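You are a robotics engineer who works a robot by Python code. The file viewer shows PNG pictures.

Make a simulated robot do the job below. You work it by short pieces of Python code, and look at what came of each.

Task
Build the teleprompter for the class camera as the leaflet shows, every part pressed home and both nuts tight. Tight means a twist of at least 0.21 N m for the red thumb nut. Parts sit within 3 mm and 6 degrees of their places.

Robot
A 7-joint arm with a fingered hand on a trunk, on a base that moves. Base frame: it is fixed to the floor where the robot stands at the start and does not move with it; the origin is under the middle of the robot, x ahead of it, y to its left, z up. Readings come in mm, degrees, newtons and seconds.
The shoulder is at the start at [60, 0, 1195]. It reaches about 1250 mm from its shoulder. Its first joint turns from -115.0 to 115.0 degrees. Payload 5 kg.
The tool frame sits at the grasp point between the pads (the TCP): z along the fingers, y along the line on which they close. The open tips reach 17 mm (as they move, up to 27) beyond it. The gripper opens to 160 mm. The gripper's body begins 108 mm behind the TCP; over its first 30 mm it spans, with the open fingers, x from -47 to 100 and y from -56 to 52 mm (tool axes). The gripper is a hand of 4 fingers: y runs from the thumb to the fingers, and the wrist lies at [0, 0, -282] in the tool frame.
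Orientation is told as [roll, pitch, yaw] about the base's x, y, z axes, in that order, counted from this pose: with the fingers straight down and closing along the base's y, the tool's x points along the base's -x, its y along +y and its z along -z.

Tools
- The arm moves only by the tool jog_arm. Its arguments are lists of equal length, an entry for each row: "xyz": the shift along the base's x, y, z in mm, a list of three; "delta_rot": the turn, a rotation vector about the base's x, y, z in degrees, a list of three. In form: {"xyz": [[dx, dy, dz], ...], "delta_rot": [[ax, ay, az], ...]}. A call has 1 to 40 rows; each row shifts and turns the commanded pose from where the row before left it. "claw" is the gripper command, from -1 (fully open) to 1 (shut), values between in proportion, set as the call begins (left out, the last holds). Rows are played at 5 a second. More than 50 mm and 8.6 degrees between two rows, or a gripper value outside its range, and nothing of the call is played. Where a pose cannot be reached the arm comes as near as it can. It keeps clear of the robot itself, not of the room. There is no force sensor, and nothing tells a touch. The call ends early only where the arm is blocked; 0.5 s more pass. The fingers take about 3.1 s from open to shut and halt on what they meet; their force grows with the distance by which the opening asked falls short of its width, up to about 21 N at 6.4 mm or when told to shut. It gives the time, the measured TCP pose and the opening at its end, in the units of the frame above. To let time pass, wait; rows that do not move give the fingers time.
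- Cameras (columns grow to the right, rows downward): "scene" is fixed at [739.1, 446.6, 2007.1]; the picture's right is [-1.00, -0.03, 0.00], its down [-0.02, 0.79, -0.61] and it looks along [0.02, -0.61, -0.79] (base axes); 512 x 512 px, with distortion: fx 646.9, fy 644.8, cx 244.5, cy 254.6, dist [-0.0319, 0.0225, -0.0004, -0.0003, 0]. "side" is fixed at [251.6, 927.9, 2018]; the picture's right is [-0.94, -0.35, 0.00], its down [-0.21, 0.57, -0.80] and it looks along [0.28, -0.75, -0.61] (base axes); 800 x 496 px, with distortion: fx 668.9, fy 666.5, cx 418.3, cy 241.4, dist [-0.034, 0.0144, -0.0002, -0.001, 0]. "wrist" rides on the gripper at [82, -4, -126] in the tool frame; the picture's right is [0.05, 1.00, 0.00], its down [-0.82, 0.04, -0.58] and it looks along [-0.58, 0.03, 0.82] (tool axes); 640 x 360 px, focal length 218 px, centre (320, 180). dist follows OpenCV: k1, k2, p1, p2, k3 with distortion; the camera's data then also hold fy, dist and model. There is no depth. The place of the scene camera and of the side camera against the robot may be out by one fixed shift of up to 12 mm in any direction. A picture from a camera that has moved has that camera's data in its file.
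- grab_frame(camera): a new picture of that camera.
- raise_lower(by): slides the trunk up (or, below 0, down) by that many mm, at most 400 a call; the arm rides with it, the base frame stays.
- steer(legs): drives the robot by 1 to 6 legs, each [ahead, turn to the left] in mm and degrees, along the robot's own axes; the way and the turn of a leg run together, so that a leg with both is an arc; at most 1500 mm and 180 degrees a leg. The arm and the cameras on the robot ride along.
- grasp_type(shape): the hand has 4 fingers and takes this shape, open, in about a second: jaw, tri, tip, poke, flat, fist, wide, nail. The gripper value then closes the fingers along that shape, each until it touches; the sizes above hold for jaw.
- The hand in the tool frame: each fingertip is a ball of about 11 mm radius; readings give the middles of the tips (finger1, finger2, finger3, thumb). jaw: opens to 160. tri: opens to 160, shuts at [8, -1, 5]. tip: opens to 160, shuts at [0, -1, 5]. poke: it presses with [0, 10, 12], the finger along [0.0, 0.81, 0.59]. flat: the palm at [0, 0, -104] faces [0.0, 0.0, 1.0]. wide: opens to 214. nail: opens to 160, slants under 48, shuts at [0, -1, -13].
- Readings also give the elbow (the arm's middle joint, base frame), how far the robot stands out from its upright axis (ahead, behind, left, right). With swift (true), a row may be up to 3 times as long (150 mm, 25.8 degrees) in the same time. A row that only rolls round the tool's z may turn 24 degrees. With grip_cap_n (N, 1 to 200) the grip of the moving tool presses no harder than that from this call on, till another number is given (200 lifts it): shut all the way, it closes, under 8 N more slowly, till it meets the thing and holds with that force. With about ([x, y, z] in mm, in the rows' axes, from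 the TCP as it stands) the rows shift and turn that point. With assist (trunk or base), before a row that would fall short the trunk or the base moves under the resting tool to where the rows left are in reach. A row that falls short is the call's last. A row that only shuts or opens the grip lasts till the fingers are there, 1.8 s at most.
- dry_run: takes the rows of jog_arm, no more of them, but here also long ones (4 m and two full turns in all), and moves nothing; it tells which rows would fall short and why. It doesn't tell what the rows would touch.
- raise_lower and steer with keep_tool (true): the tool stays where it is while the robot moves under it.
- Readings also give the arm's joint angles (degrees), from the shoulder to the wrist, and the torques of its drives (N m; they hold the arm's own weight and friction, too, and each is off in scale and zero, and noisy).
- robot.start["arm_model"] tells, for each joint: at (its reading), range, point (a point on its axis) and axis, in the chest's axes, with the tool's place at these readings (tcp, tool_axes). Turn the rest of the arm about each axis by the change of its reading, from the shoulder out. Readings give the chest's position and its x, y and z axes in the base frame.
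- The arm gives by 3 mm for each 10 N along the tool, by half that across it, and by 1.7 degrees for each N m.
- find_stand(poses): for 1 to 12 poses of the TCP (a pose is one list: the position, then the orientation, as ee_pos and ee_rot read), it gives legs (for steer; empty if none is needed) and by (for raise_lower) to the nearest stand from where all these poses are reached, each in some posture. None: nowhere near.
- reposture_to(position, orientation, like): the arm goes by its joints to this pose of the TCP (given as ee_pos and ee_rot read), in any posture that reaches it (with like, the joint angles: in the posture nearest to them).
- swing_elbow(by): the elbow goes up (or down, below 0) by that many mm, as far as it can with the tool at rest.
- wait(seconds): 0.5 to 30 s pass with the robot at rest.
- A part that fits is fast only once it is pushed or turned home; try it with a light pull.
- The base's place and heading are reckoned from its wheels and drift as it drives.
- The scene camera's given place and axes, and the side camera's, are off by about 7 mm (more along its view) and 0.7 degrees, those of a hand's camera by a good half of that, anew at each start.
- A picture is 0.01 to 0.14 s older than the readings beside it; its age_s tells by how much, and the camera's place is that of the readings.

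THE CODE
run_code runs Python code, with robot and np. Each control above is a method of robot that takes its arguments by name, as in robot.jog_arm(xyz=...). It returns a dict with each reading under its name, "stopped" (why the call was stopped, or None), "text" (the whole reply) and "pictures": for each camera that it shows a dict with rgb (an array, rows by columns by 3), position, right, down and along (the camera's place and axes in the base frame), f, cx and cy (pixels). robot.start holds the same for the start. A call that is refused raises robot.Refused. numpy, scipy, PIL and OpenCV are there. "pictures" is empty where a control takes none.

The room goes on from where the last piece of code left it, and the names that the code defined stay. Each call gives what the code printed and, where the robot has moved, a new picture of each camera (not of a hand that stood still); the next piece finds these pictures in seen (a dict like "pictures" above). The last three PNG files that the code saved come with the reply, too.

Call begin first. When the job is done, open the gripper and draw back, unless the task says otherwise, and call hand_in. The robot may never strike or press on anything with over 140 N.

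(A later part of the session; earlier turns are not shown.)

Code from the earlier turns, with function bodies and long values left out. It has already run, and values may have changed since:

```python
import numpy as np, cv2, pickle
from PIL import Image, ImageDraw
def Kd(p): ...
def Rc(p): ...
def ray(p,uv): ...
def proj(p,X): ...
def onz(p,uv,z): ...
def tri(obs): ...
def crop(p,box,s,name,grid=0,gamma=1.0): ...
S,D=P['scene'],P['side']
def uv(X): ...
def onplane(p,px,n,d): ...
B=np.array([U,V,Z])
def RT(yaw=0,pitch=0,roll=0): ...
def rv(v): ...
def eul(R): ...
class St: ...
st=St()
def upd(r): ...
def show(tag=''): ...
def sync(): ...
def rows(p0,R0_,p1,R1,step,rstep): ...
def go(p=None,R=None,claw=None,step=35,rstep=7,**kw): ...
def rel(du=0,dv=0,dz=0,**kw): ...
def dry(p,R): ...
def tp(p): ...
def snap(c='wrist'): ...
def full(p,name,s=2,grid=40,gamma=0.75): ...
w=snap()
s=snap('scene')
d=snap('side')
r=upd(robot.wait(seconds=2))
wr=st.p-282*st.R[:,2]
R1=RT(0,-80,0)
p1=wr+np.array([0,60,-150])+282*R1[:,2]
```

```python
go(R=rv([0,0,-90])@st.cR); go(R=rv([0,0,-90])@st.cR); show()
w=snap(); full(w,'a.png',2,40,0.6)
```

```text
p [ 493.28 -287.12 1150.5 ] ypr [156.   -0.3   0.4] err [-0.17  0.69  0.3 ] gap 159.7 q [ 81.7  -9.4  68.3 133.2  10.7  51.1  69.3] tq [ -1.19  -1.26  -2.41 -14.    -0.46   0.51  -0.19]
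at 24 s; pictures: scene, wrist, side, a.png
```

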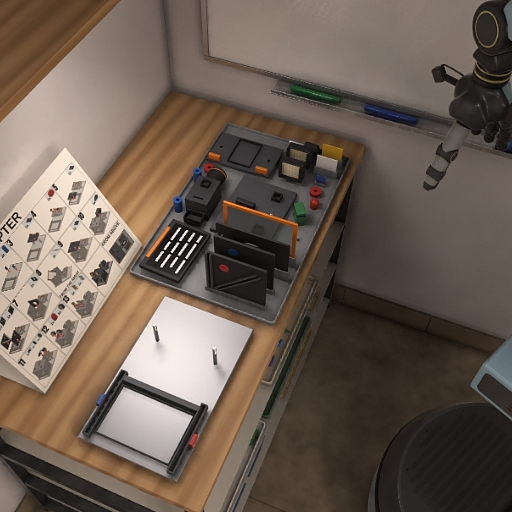

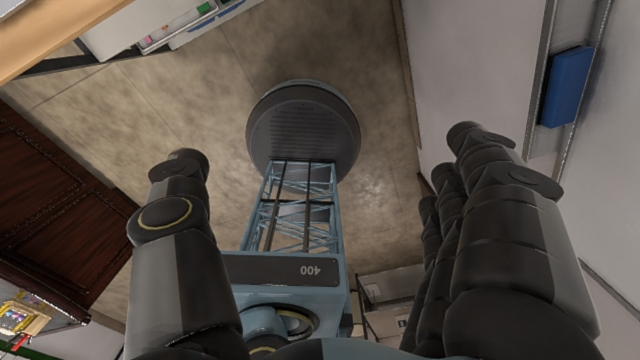

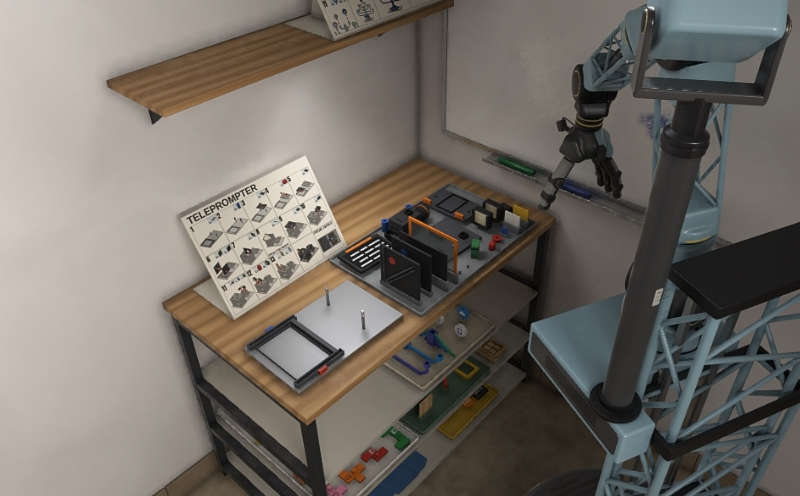

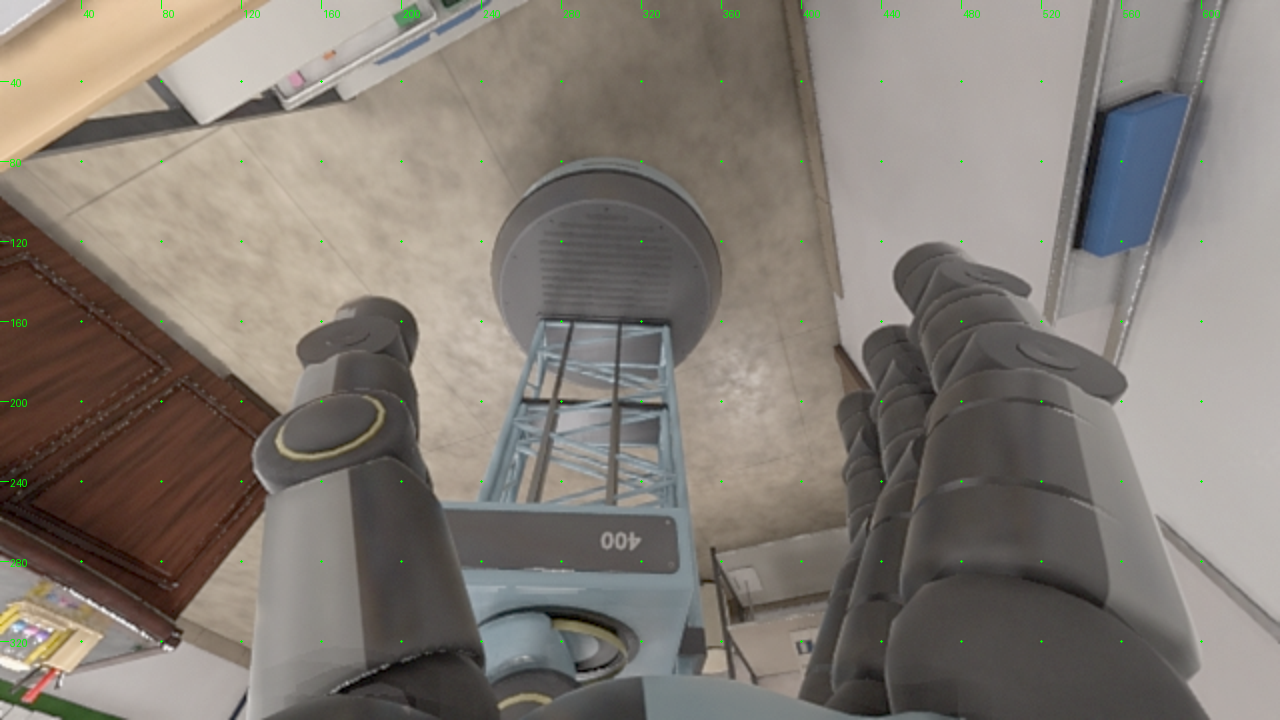

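```python
go(R=rv([0,0,90])@st.cR); go([700,-200,1200],RT(0)); show()
r=upd(robot.raise_lower(by=-150)); sync(); show(); print(r['chest axes'],r['chest position'],r['elbow'])
r=upd(robot.wait(seconds=1)); sync()
r=upd(robot.steer(legs=[[40,0]],keep_tool=True)); print(r['text']); sync()
```

```text
p [ 700.19 -199.43 1198.7 ] ypr [ 0.2  0.1 -0.1] err [ 0.19  0.57 -1.3 ] gap 159.7 q [ 45.   23.   69.2 109.7 -23.8  64.  -80.9] tq [ -1.34 -21.36   6.05 -14.08  -0.45   0.78  -0.25]
 p [ 700.37 -202.8  1101.2 ] ypr [0.2 0.  0. ] err [0. 0. 0.] gap 159.7 q [ 45.4  23.   69.7 109.7 -24.   64.  -80.8] tq [ -1.94 -20.33   5.95 -13.81  -0.51   0.56  -0.19]
[[0.6904, -0.7235, -0.0001], [0.7235, 0.6904, 0.0], [0.0001, -0.0001, 1.0]] [81.3, -86.4, 1095.4] [155.4, -341.0, 1548.9]
STOPPED: stopped in leg 1: the robot was blocked; the commanded pose is now the measured one
time: 37.0
ee_pos: [574.9, -452.2, 1100.6]
ee_rot: [0.0, 0.1, -21.9]
finger_gap: 159.7
shape: jaw
fingertips: [[29.8, 91.0, 5.4], [-0.2, 90.0, 6.1], [-29.3, 90.0, 6.0], [-0.4, -92.1, 4.2]]
joint angles: [49.3, 19.7, 72.3, 113.2, -21.1, 62.4, -82.3]
joint torques: [-1.39, -18.18, 5.37, -13.48, -0.41, 0.58, -0.25]
elbow: [166.2, -330.2, 1562.3]
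trunk travel left (down, up): [-450.0, 540.0]
robot x, y, heading: [97.5, -109.3, -46.4]
stands out: [643.0, 310.0, 350.0, 350.0]
chest position: [99.9, -106.5, 1095.2]
chest axes: [[0.6895, -0.7243, 0.0001], [0.7243, 0.6895, -0.0007], [0.0004, 0.0005, 1.0]]
stopped in leg 1: the robot was blocked; the commanded pose is now the measured one
at 37 s; pictures: scene, wrist, side
```

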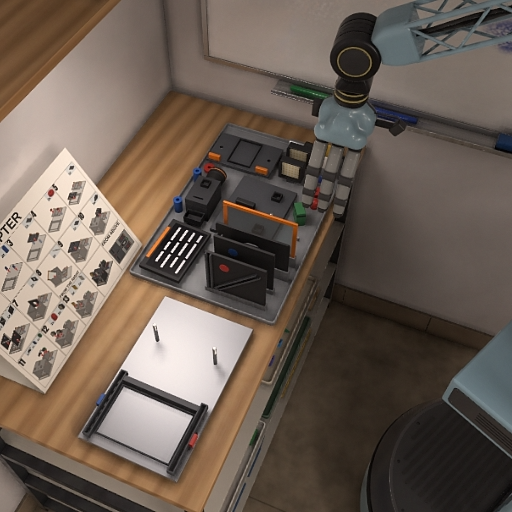

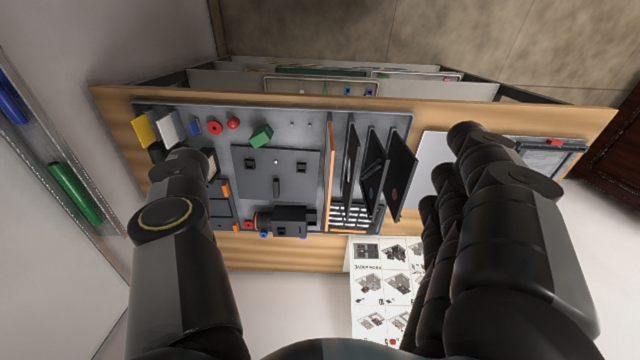

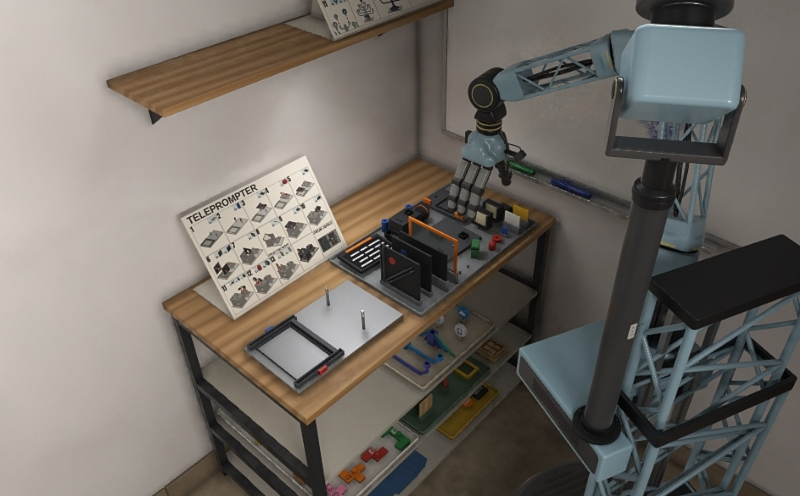

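```python
def basepos(): 
    a=st.r['robot x, y, heading']; return np.r_[(B@np.array([a[0],a[1],0]))[:2],a[2]+22]
for i in range(2):
    r=upd(robot.wait(seconds=1)); sync()
    t0=r['time']
    r=upd(robot.steer(legs=[[50,0]],keep_tool=True)); print(r['time']-t0,basepos(),r['chest axes'][2],st.p,st.tq); sync()
    if r['stopped']: break
```

```text
STOPPED: stopped in leg 1: the robot was blocked; the commanded pose is now the measured one
3.5 [141.28 -64.04 -24.3 ] [0.0004, 0.0015, 1.0] [ 703.33 -203.98 1100.5 ] [ -1.07 -17.56   5.09 -13.63  -0.43   0.6   -0.17]
at 42 s; pictures: scene, wrist, side
```

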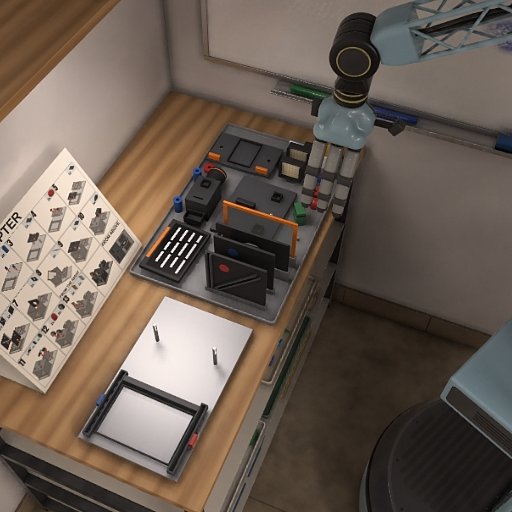

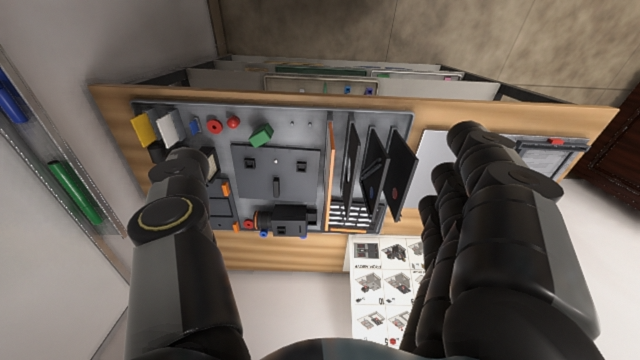

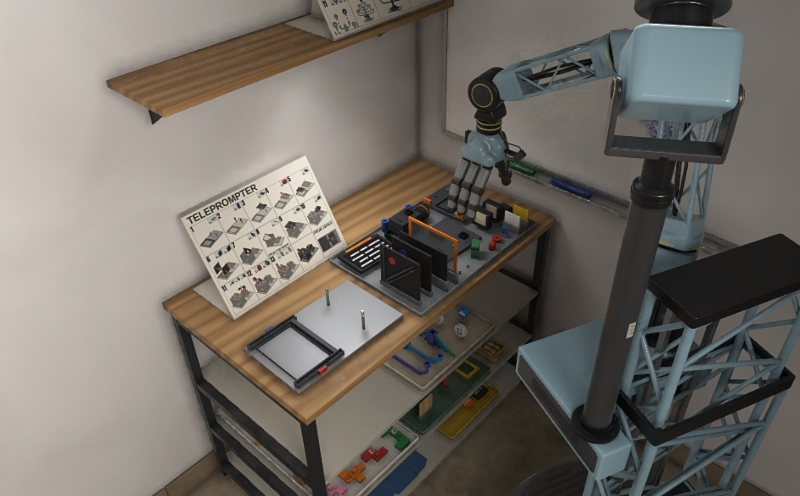

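```python
def drv(legs,**kw):
    t0=st.r['time']; r=upd(robot.steer(legs=legs,**kw)); print('dt',round(r['time']-t0,1),'base',basepos(),'tilt',r['chest axes'][2],'chest',B@np.array(r['chest position']),st.p,st.tq); sync()
    try: upd(robot.wait(seconds=1))
    except Exception as e: print(e)
    sync(); print('   after',basepos(),st.r['chest axes'][2],B@np.array(st.r['chest position']))
    return r
r=drv([[-40,0]],keep_tool=True)
r=drv([[0,24]],keep_tool=True)
```

```text
dt 1.5 base [102.7  -45.98 -24.5 ] tilt [0.0003, -0.0001, 1.0] chest [ 101.03  -47.19 1095.8 ] [ 704.48 -205.78 1098.9 ] [ -1.37 -22.02   6.7  -13.71  -0.41   0.53  -0.22]
   after [102.83 -46.03 -24.4 ] [0.0001, 0.0, 1.0] [ 100.98  -47.32 1095.8 ]
dt 4.2 base [100.22 -48.92  -0.6 ] tilt [0.0001, 0.0, 1.0] chest [ 100.89  -47.36 1096.  ] [ 704.36 -207.88 1099.8 ] [ -2.36 -22.02   4.99 -14.    -0.41   0.62  -0.2 ]
   after [100.22 -48.92  -0.6 ] [0.0, -0.0001, 1.0] [ 100.89  -47.36 1096.  ]
at 49 s; pictures: scene, wrist, side
```

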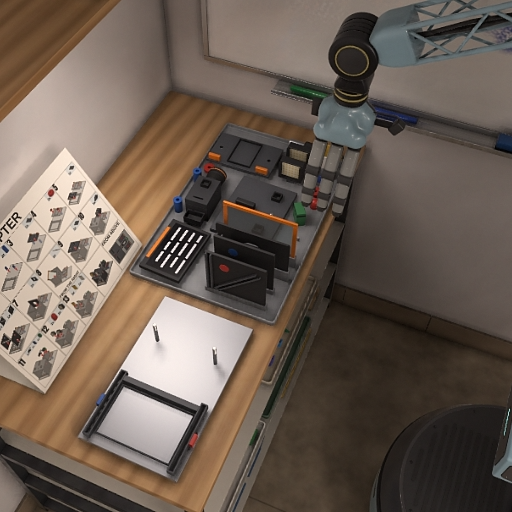

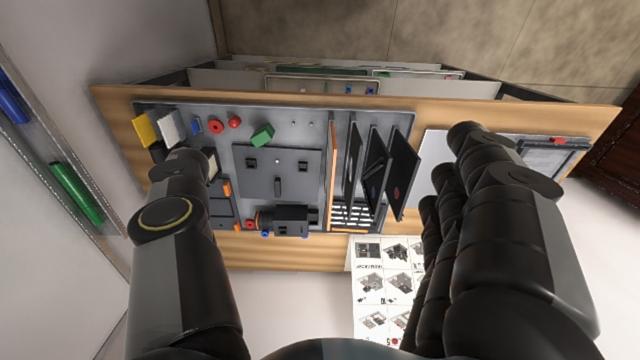

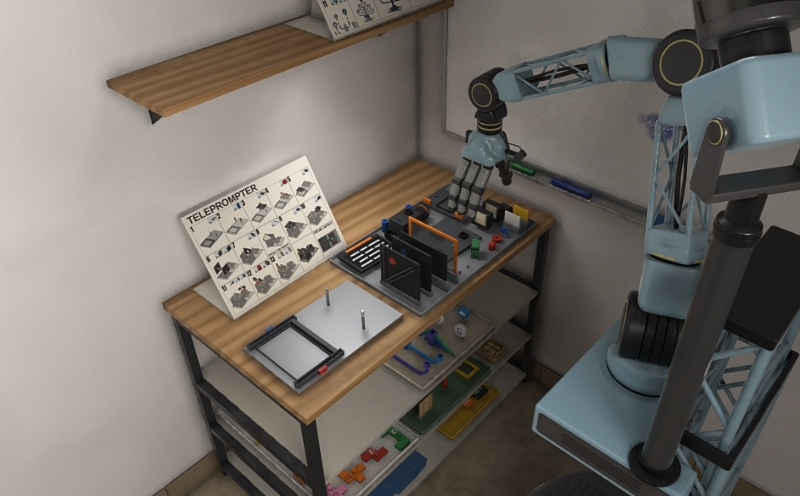

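```python
r=drv([[80,0]],keep_tool=True)
```

```text
dt 2.2 base [180.66 -48.34  -0.4 ] tilt [0.0002, -0.0001, 1.0] chest [ 180.22  -48.31 1095.8 ] [ 702.52 -208.4  1098.3 ] [ -1.9  -12.61   1.61 -14.53  -0.47   0.77  -0.19]
   after [180.44 -48.32  -0.4 ] [0.0, 0.0, 1.0] [ 179.9   -48.33 1095.8 ]
at 52 s; pictures: scene, wrist, side
```

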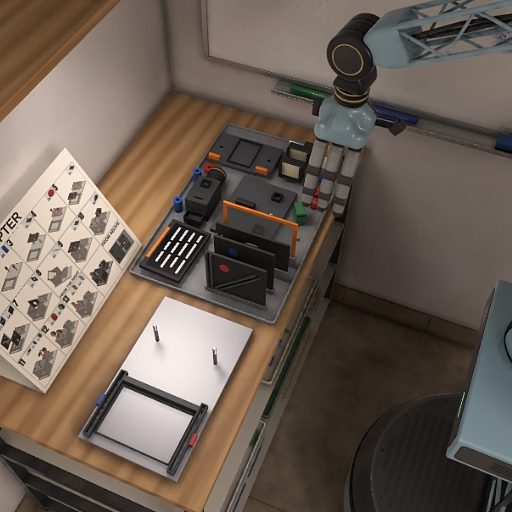

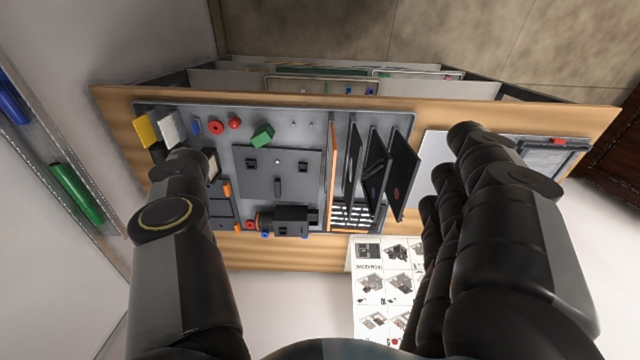

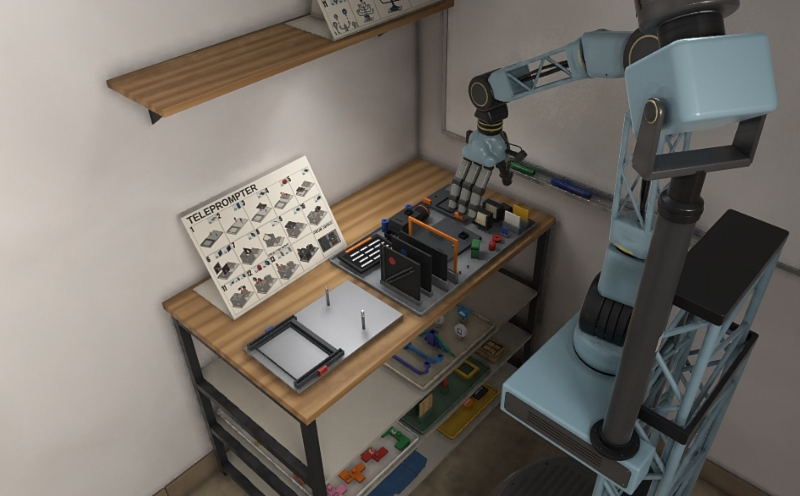

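```python
go([850,-100,1120],RT(0))
r=drv([[70,0]],keep_tool=True)
if not r['stopped']: r=drv([[65,0]],keep_tool=True)
print(st.r['stands out'])
```

```text
dt 2.3 base [252.99 -48.24  -0.6 ] tilt [-0.0001, 0.0, 1.0] chest [ 250.88  -49.42 1095.7 ] [ 851.4  -101.45 1120.4 ] [ -1.89 -18.72   4.46 -14.57  -0.37   0.55  -0.25]
   after [252.9  -48.28  -0.6 ] [0.0001, 0.0, 1.0] [ 250.88  -49.42 1095.7 ]
dt 2.2 base [314.66 -48.45  -0.7 ] tilt [0.0001, 0.0001, 1.0] chest [ 313.42  -49.39 1096.3 ] [ 849.47 -101.47 1119.5 ] [ -1.1   -9.39  -0.18 -14.36  -0.53   0.6   -0.23]
   after [314.53 -48.4   -0.7 ] [0.0001, 0.0, 1.0] [ 313.24  -49.46 1096.3 ]
[587.0, 310.0, 350.0, 350.0]
at 61 s; pictures: scene, wrist, side
```

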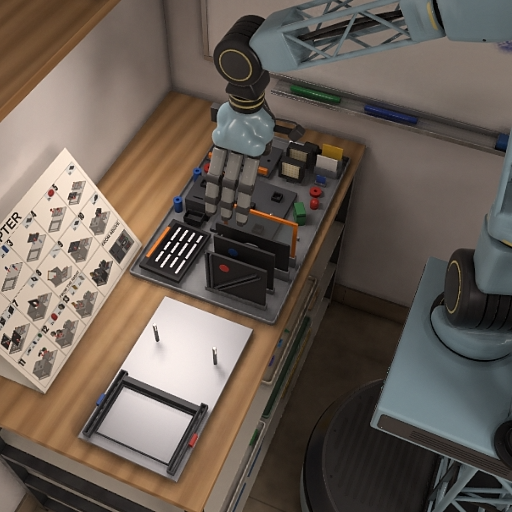

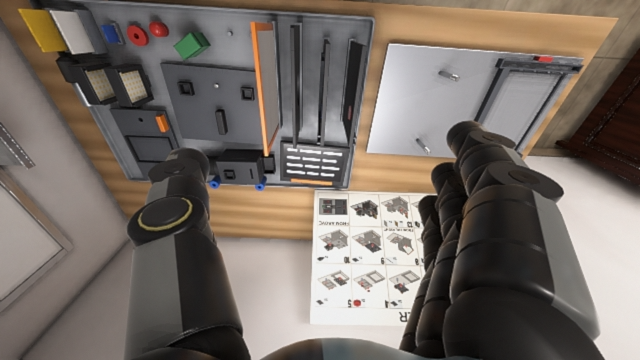

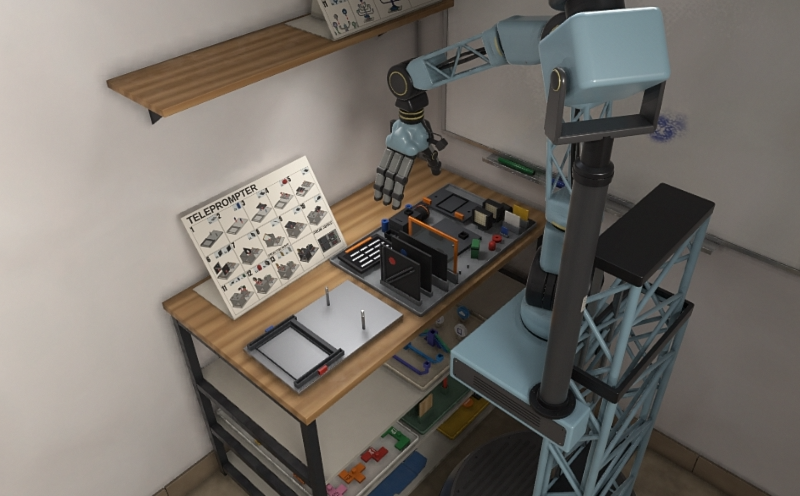

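```python
w=st.pics[0]
camT=np.array(w['tR']).T@(w['position']-w['tp']); camR=Rc(w)@w['tR']   # rows: right,down,along in tool axes
print(camT,camR)
r=upd(robot.grasp_type(shape='wide')); print(st.tips)
def campose(c,R): return np.array(c)-R@camT
nL=np.array([-0.85,0,0.53]); cL=np.array([1238,92,872.])
R1=RT(0,-25)
LV=[]
for dv,dz in [(-90,0),(0,0),(90,0)]:
    p=campose(cL+nL*330+[0,dv,dz],R1); 
    go(p,R1); LV.append(snap()); show()
full(LV[0],'a.png',2,40,1);full(LV[2],'b.png',2,40,1)
```

```text
[  82.82   -5.71 -124.74] [[ 0.05  1.   -0.  ]
 [-0.82  0.04 -0.58]
 [-0.58  0.03  0.82]]
[[  29.7  117.2  -10.8]
 [  -0.5  117.3  -10.8]
 [ -29.1  116.7  -11.3]
 [  -0.5 -119.   -15.2]]
 p [1086.19   10.67  968.1 ] ypr [ -0.2 -24.6   0. ] err [ 0.91  2.97 -0.75] gap 213.9 q [ 24.4  30.   38.8 111.8 -50.6  27.1 -41.4] tq [ -2.   -29.87   6.3  -13.19  -0.64  -0.04  -0.29]
 p [1084.12   99.35  971.2 ] ypr [ -0.3 -24.9  -0.1] err [-1.16  1.65  2.35] gap 213.9 q [ 13.9  30.6  36.8 109.7 -53.3  30.2 -31.7] tq [ -1.7  -31.48   4.84 -12.75  -0.79  -0.04  -0.26]
 p [1086.6   188.79  970.6 ] ypr [ -0.3 -24.9  -0.1] err [1.32 1.09 1.75] gap 213.9 q [  4.6  33.5  36.  104.9 -55.2  34.9 -24.3] tq [ -1.76 -34.22   5.89 -13.01  -0.98   0.1   -0.13]
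at 66 s; pictures: scene, wrist, side, a.png, b.png
```

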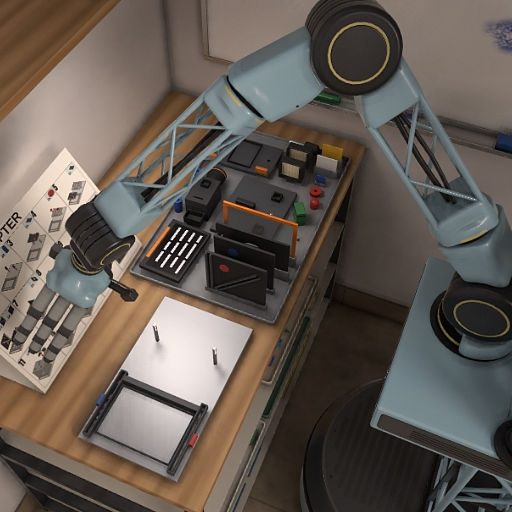

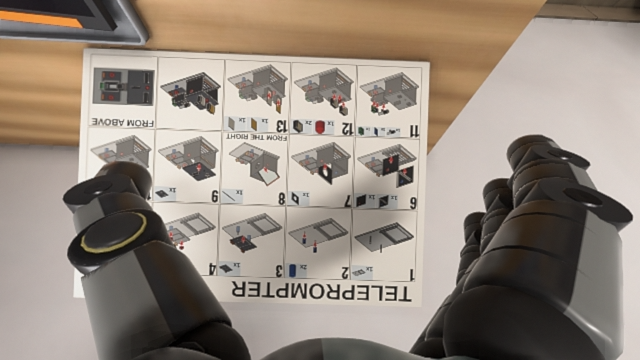

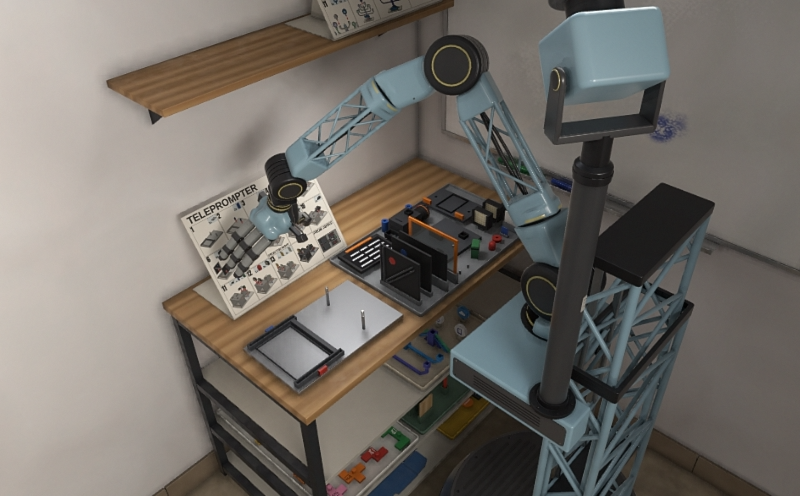

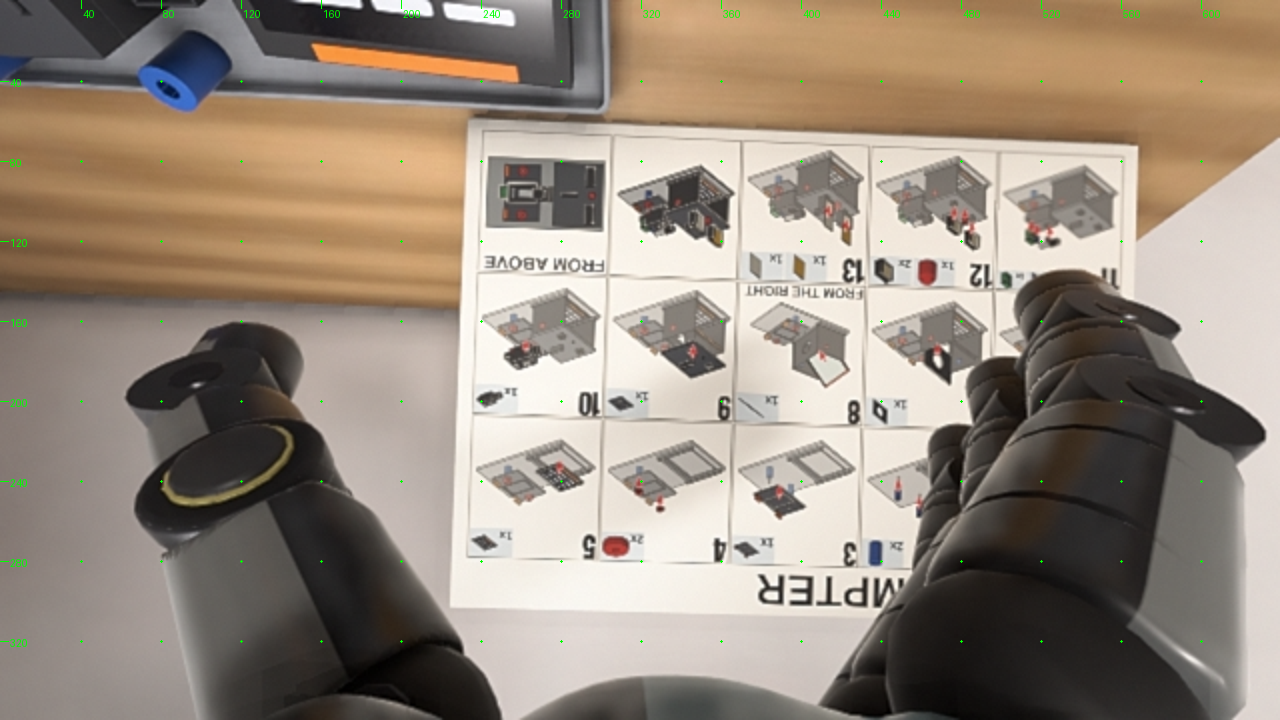

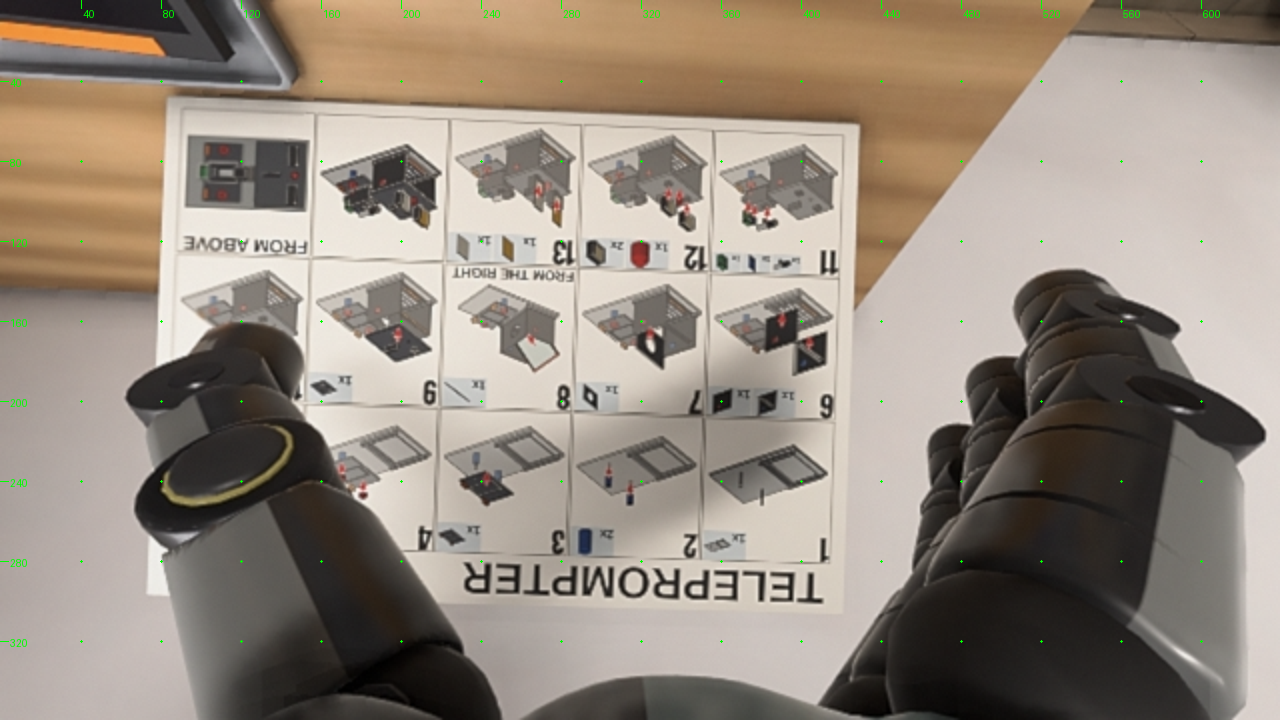

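```python
for w in LV: print(np.array(w['tR']).T@(w['position']-w['tp']), (Rc(w)@w['tR']).ravel(), w['age_s'])
def sift_match(a,b):
    s=cv2.SIFT_create(contrastThreshold=0.01)
    out=[]
    for p in(a,b):
        g=cv2.cvtColor(p['rgb'],cv2.COLOR_RGB2GRAY); g=cv2.resize(g,None,fx=2,fy=2,interpolation=cv2.INTER_CUBIC)
        out.append(s.detectAndCompute(g,None))
    m=cv2.BFMatcher().knnMatch(out[0][1],out[1][1],k=2)
    g=[x for x,y in m if x.distance<0.7*y.distance]
    A=np.array([out[0][0][x.queryIdx].pt for x in g]);Bb=np.array([out[1][0][x.trainIdx].pt for x in g])
    return (A-0.25+0.5)/2-.5,(Bb-0.25+.5)/2-.5
for i,j in((0,1),(1,2),(0,2)):
    A,Bb=sift_match(LV[i],LV[j]); k=np.linalg.norm(A-Bb,axis=1)>10;A,Bb=A[k],Bb[k]
    H,inl=cv2.findHomography(A,Bb,cv2.RANSAC,0.7); inl=inl.ravel()>0
    T=[tri([(LV[i],a),(LV[j],b)]) for a,b in zip(A[inl],Bb[inl])]
    X=np.array([t[0] for t in T]); c=X.mean(0); n=np.linalg.svd(X-c)[2][2]; n*=-np.sign(n[0])
    print(len(X),c,n*100,np.std((X-c)@n),np.mean([t[1] for t in T]),n@(cL-c))
for a,b in [((234,59),(83.5,48)),((567.5,72.5),(429,62)),((224.5,303),(73.5,297))]: print(tri([(LV[0],a),(LV[2],b)]))
```

```text
[  83.32   -6.45 -127.45] [ 0.05  1.   -0.   -0.82  0.04 -0.58 -0.58  0.03  0.82] 0.026
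[  81.54   -4.67 -125.49] [ 0.05  1.   -0.   -0.82  0.04 -0.58 -0.57  0.03  0.82] 0.027
[  81.82   -5.03 -124.52] [ 0.05  1.   -0.   -0.82  0.04 -0.57 -0.57  0.03  0.82] 0.031
722 [1174.68   64.09  889.61] [-86.68  -2.7   49.79] 0.6953448358826103 0.1642887669676989 -64.41287162184135
753 [1177.56  139.49  896.12] [-86.59  -1.91  49.98] 0.7016255140187552 0.36339640039048865 -63.48560636853502
530 [1170.81  109.55  884.41] [-86.62  -2.41  49.91] 0.37052735027835515 0.28438699310582516 -63.9725325463773
(array([1119.7 ,  -99.32,  786.85]), array([0.24, 0.24]))
(array([1111.75,  318.28,  789.02]), array([0.13, 0.13]))
(array([1270.51,  -99.05, 1047.05]), array([0.46, 0.46]))
at 66 s; pictures: none, as the robot has not moved
```

```python
camT=np.array([82,-4.6,-126.])
nL=np.array([-0.866,-0.024,0.499]); nL/=np.linalg.norm(nL)
BL=np.array([1111.75,318.28,789.02]); ex=np.array([1119.7,-99.32,786.85])-BL; ex-=nL*(ex@nL); ex/=np.linalg.norm(ex); ey=np.cross(nL,ex); print(ex,ey)
def LP(x,y): return BL+ex*x+ey*y
R1=RT(0,-45)
cells={}
go(campose(LP(210,150)+nL*240,R1),R1); show()
for row,y in ((2,52),(1,135),(0,218)):
    for col in (range(5) if row!=1 else range(4,-1,-1)):
        go(campose(LP(48+81*col,y)+nL*175,R1),R1,step=25); cells[row,col]=snap()
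    show()
def rect(p,x0,x1,y0,y1,s):
    xs=x0+(np.arange(int((x1-x0)*s))+.5)/s; ys=y1-(np.arange(int((y1-y0)*s))+.5)/s
    X=BL+xs[None,:,None]*ex+ys[:,None,None]*ey
    Y=(X-p['position'])@Rc(p).T
    mx=(Y[...,0]/Y[...,2]*p['f']+p['cx']).astype(np.float32); my=(Y[...,1]/Y[...,2]*p['f']+p['cy']).astype(np.float32)
    return cv2.remap(p['rgb'],mx,my,cv2.INTER_LANCZOS4)
def cellim(r,c,s=6):
    y=(218,135,52)[r]; x=48+81*c
    return rect(cells[r,c],x-46,x+46,y-48,y+48,s)
for r in range(3):
    ims=[cellim(r,c,5.5) for c in range(5)]+[np.zeros_like(cellim(r,0,5.5))]
    Image.fromarray(np.vstack([np.hstack(ims[:3]),np.hstack(ims[3:])])).save('abc'[r]+'.png')
```

```text
[ 0.02 -1.   -0.01] [0.5  0.   0.87]
 p [1132.46  111.33 1006.2 ] ypr [ -0.  -45.1  -0.1] err [1.75 3.4  0.14] gap 213.9 q [  -3.2   26.    16.4  114.6 -104.4   17.9   22.5] tq [ -2.17 -31.69   1.99 -13.07  -0.88   1.22  -0.17]
 p [1143.82  -49.74  888.8 ] ypr [ -0. -45.   0.] err [1.96 3.21 1.34] gap 213.9 q [  21.4   38.6   27.2  117.9 -148.5   22.5   48.4] tq [ -1.3  -34.66   3.26 -10.18  -1.09   1.75   0.1 ]
 p [1176.39  273.28  961.7 ] ypr [ -0.  -45.   -0.2] err [ 0.64  1.91 -0.16] gap 213.9 q [-26.4  37.3   3.3  99.5 -86.4  21.4  15.6] tq [ -1.35 -38.78   0.18 -13.54  -0.98   0.94  -0.2 ]
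 p [1226.51  -49.66 1029.8 ] ypr [  0.1 -45.   -0.1] err [ 1.79  2.46 -1.5 ] gap 213.9 q [  9.2  30.1  12.9 103.1 -68.9   6.  -24.9] tq [ -1.12 -35.96   1.56 -14.9   -0.67   0.    -0.16]
at 86 s; pictures: scene, wrist, side, a.png, b.png, c.png
```

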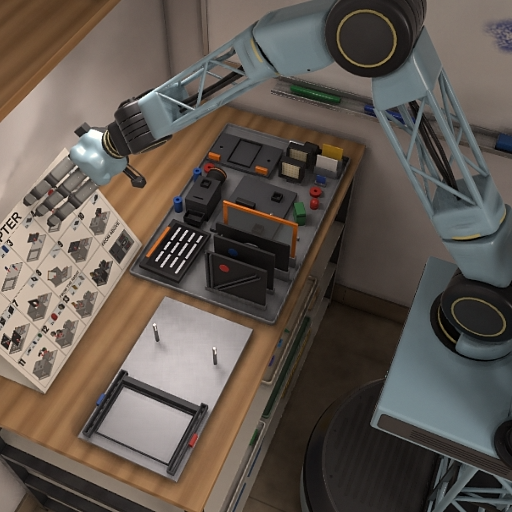

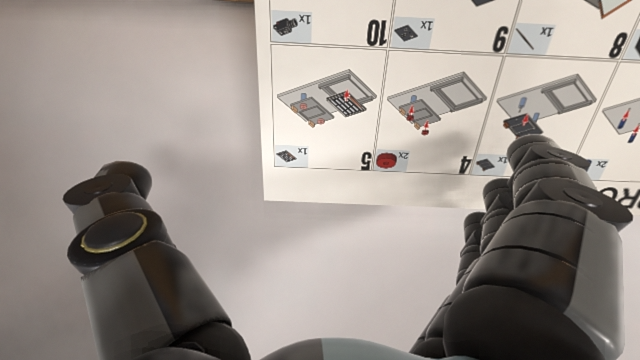

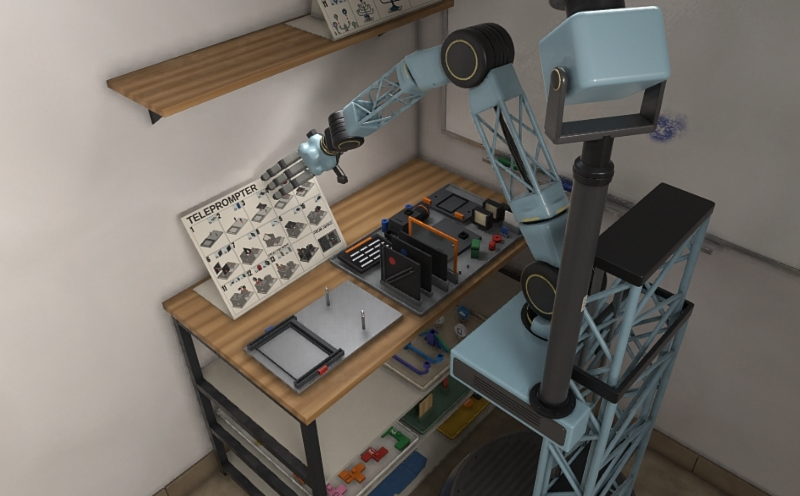

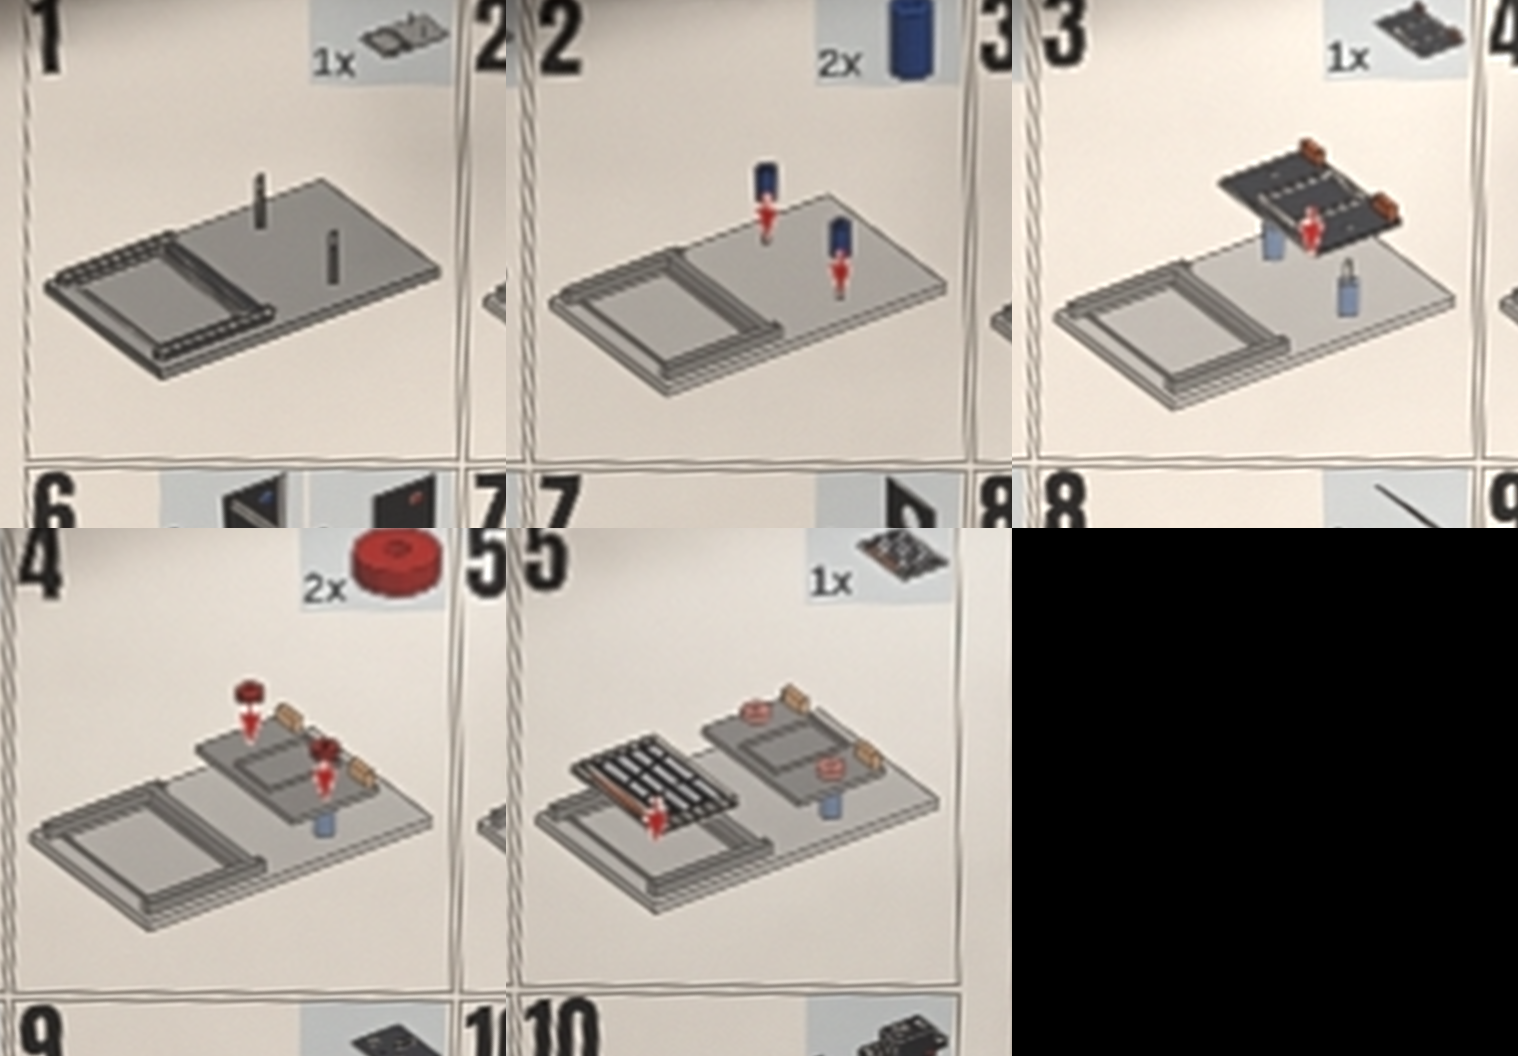

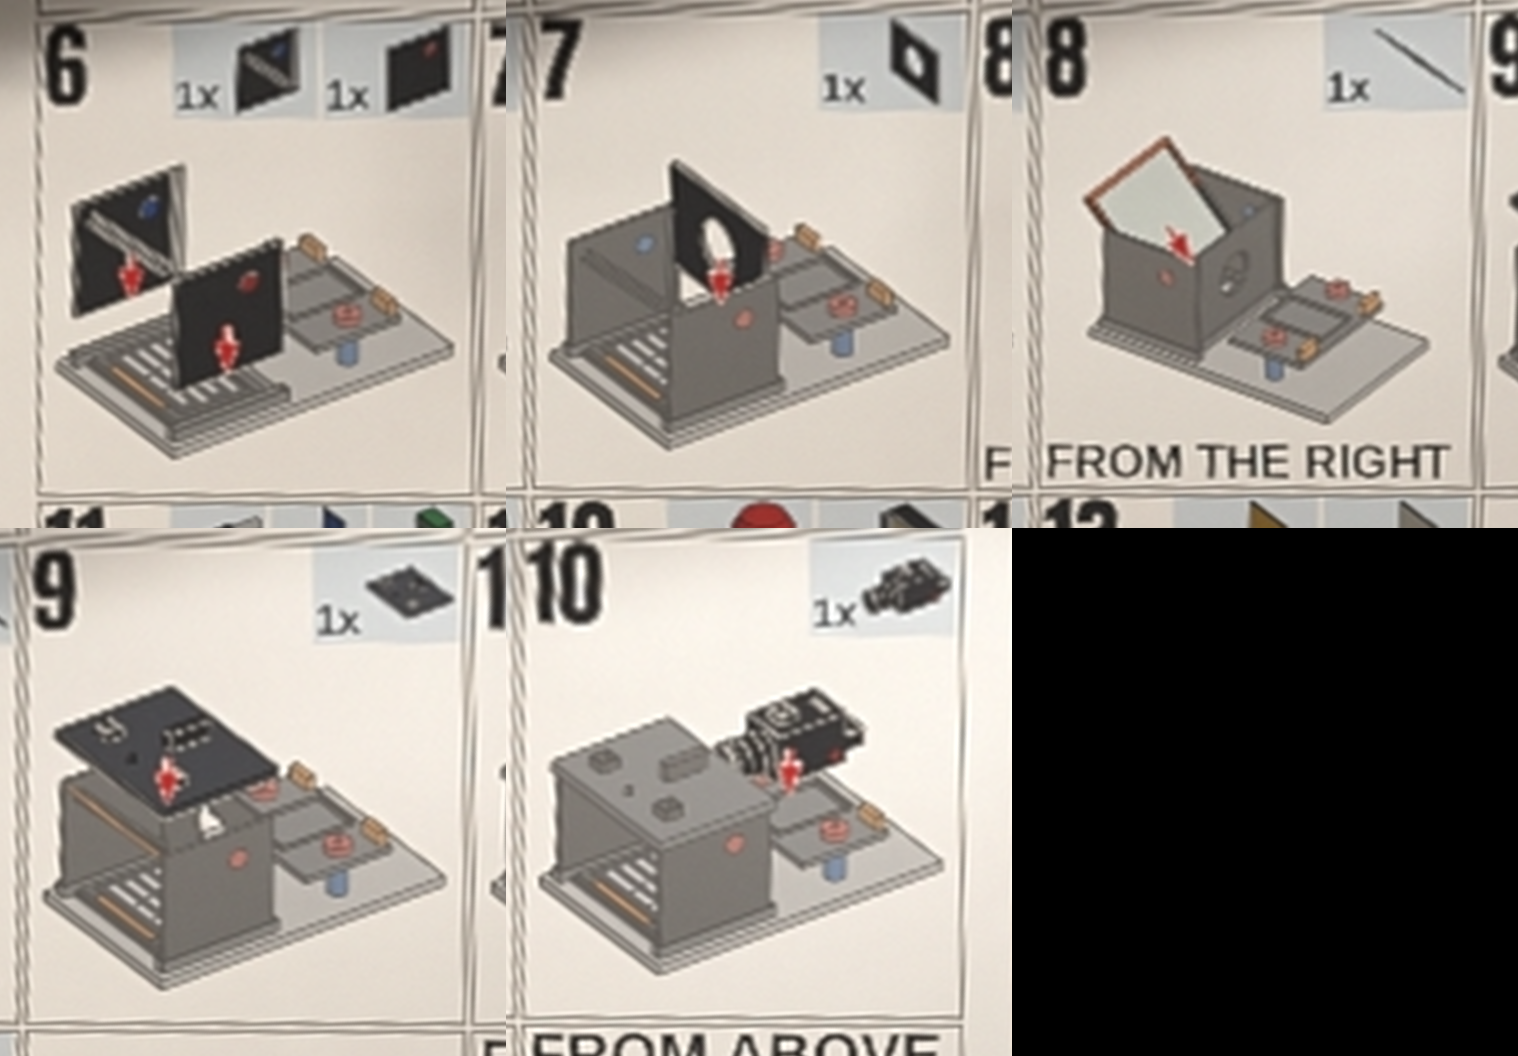

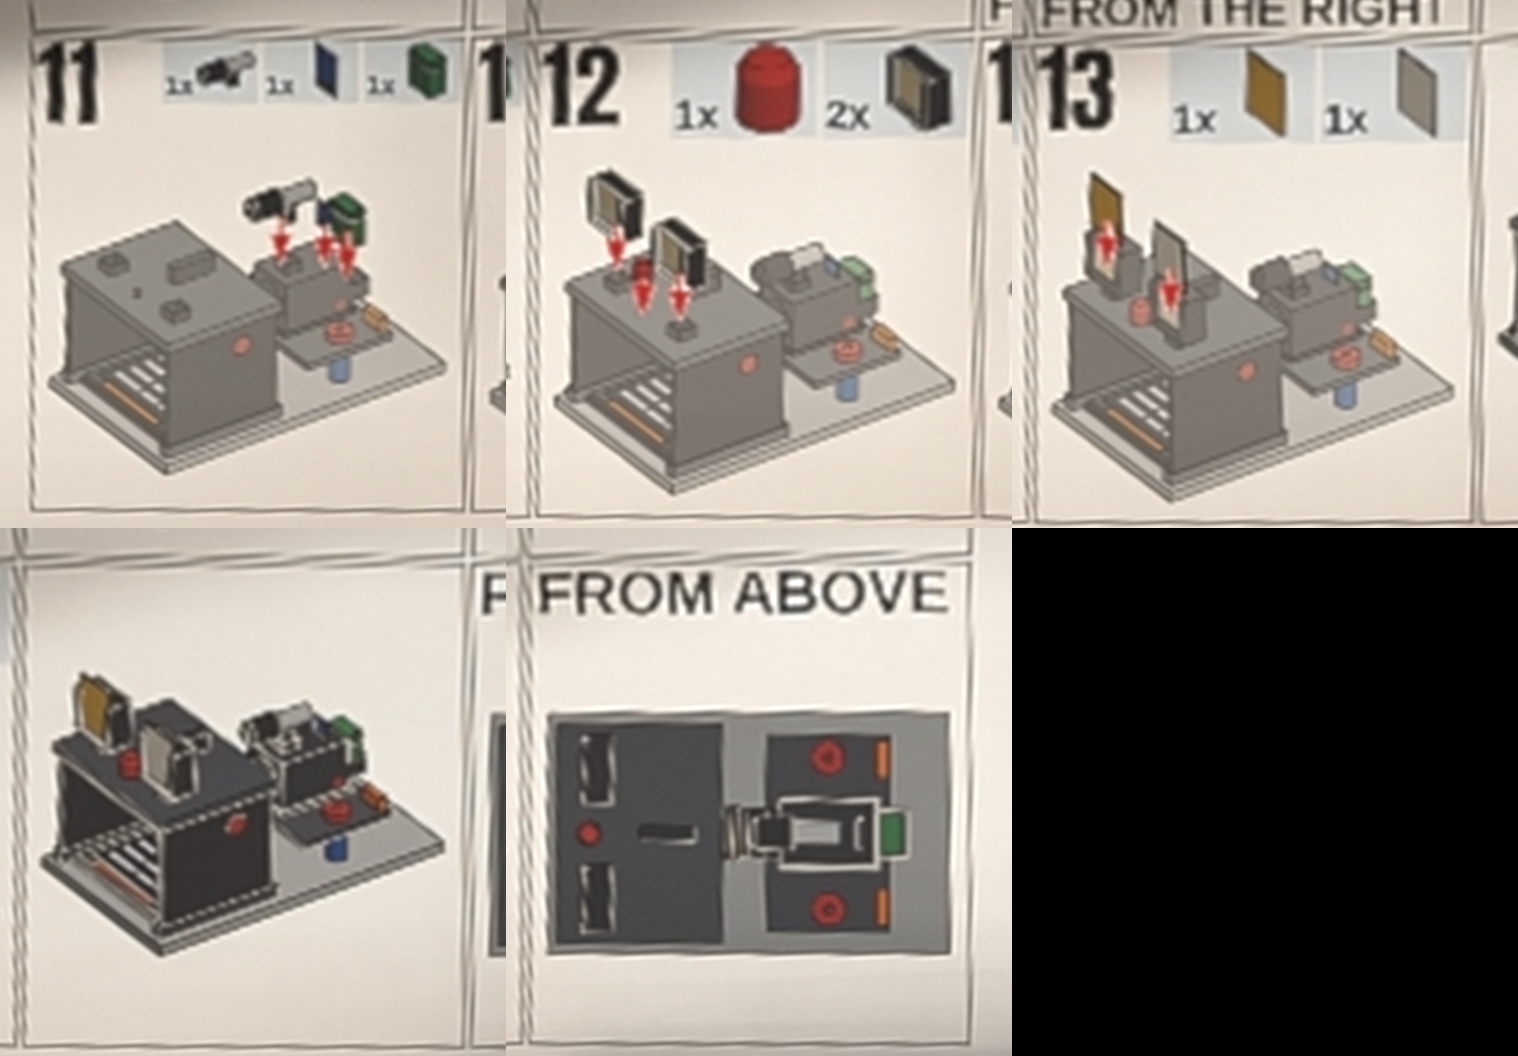

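```python
rel(-120,0,80); go([950,100,1080],RT(0)); show()
for i in range(3):
    r=robot.grab_frame(camera='wrist'); print({k:v for k,v in r.items() if k not in('pictures','text')}); w=tp(r['pictures']['wrist']); print(w['position'],st.R.T@(w['position']-st.p),w['along']*100)
r=upd(robot.wait(seconds=1)); show()
r=robot.grab_frame(camera='wrist'); w=tp(r['pictures']['wrist']); print(w['position'],st.R.T@(w['position']-st.p),w['along']*100)
for i in range(6):
    rel(0,0,0); show()
print(r['text'])
```

```text
p [ 950.98  103.48 1079.2 ] ypr [ 0.2 -0.5 -0.1] err [ 0.98  3.48 -0.8 ] gap 213.9 q [ 25.8  23.2  52.2 105.4 -21.1  61.2 -56.3] tq [ -1.68 -24.83   5.54 -14.46  -0.3    0.49  -0.21]
{'stopped': None, 'taken': ''}
[ 867.98   98.31 1204.1 ] [  81.93   -5.1  -125.61] [ 58.31   2.88 -81.19]
{'stopped': None, 'taken': ''}
[ 867.98   98.31 1204.1 ] [  81.93   -5.1  -125.61] [ 58.31   2.88 -81.19]
{'stopped': None, 'taken': ''}
[ 867.98   98.31 1204.1 ] [  81.93   -5.1  -125.61] [ 58.31   2.88 -81.19]
 p [ 951.45  103.67 1079.  ] ypr [-0.  -0.2  0. ] err [ 1.45  3.67 -1.  ] gap 213.9 q [ 25.8  23.3  52.1 105.3 -21.1  61.4 -56.3] tq [ -1.28 -25.86   5.68 -14.21  -0.52   0.66  -0.2 ]
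[ 869.91   97.79 1203.8 ] [  81.1    -5.87 -125.08] [ 58.17   2.96 -81.29]
 p [ 951.45  103.67 1079.  ] ypr [-0.  -0.2  0. ] err [ 1.45  3.67 -1.  ] gap 213.9 q [ 25.8  23.3  52.1 105.3 -21.1  61.3 -56.3] tq [ -1.37 -25.68   5.18 -13.8   -0.46   0.63  -0.23]
 p [ 951.45  103.67 1079.  ] ypr [-0.  -0.2  0. ] err [ 1.45  3.67 -1.  ] gap 213.9 q [ 25.8  23.3  52.1 105.3 -21.1  61.3 -56.3] tq [ -1.46 -24.97   4.95 -14.02  -0.36   0.47  -0.29]
 p [ 951.45  103.67 1079.  ] ypr [-0.  -0.2  0. ] err [ 1.45  3.67 -1.  ] gap 213.9 q [ 25.8  23.3  52.1 105.3 -21.1  61.3 -56.3] tq [ -1.46 -24.64   5.52 -14.43  -0.42   0.64  -0.22]
 p [ 951.45  103.67 1079.  ] ypr [-0.  -0.2  0. ] err [ 1.45  3.67 -1.  ] gap 213.9 q [ 25.8  23.3  52.1 105.3 -21.1  61.3 -56.3] tq [ -1.6  -25.33   5.4  -13.9   -0.44   0.55  -0.24]
 p [ 951.45  103.67 1079.  ] ypr [-0.  -0.2  0. ] err [ 1.45  3.67 -1.  ] gap 213.9 q [ 25.8  23.3  52.1 105.3 -21.1  61.3 -56.3] tq [ -1.47 -25.56   5.52 -14.3   -0.48   0.58  -0.25]
 p [ 951.45  103.67 1079.  ] ypr [-0.  -0.2  0. ] err [ 1.45  3.67 -1.  ] gap 213.9 q [ 25.8  23.3  52.1 105.3 -21.1  61.3 -56.3] tq [ -1.36 -25.3    5.21 -14.67  -0.46   0.52  -0.19]
taken
at 93 s; pictures: scene, wrist, side
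```

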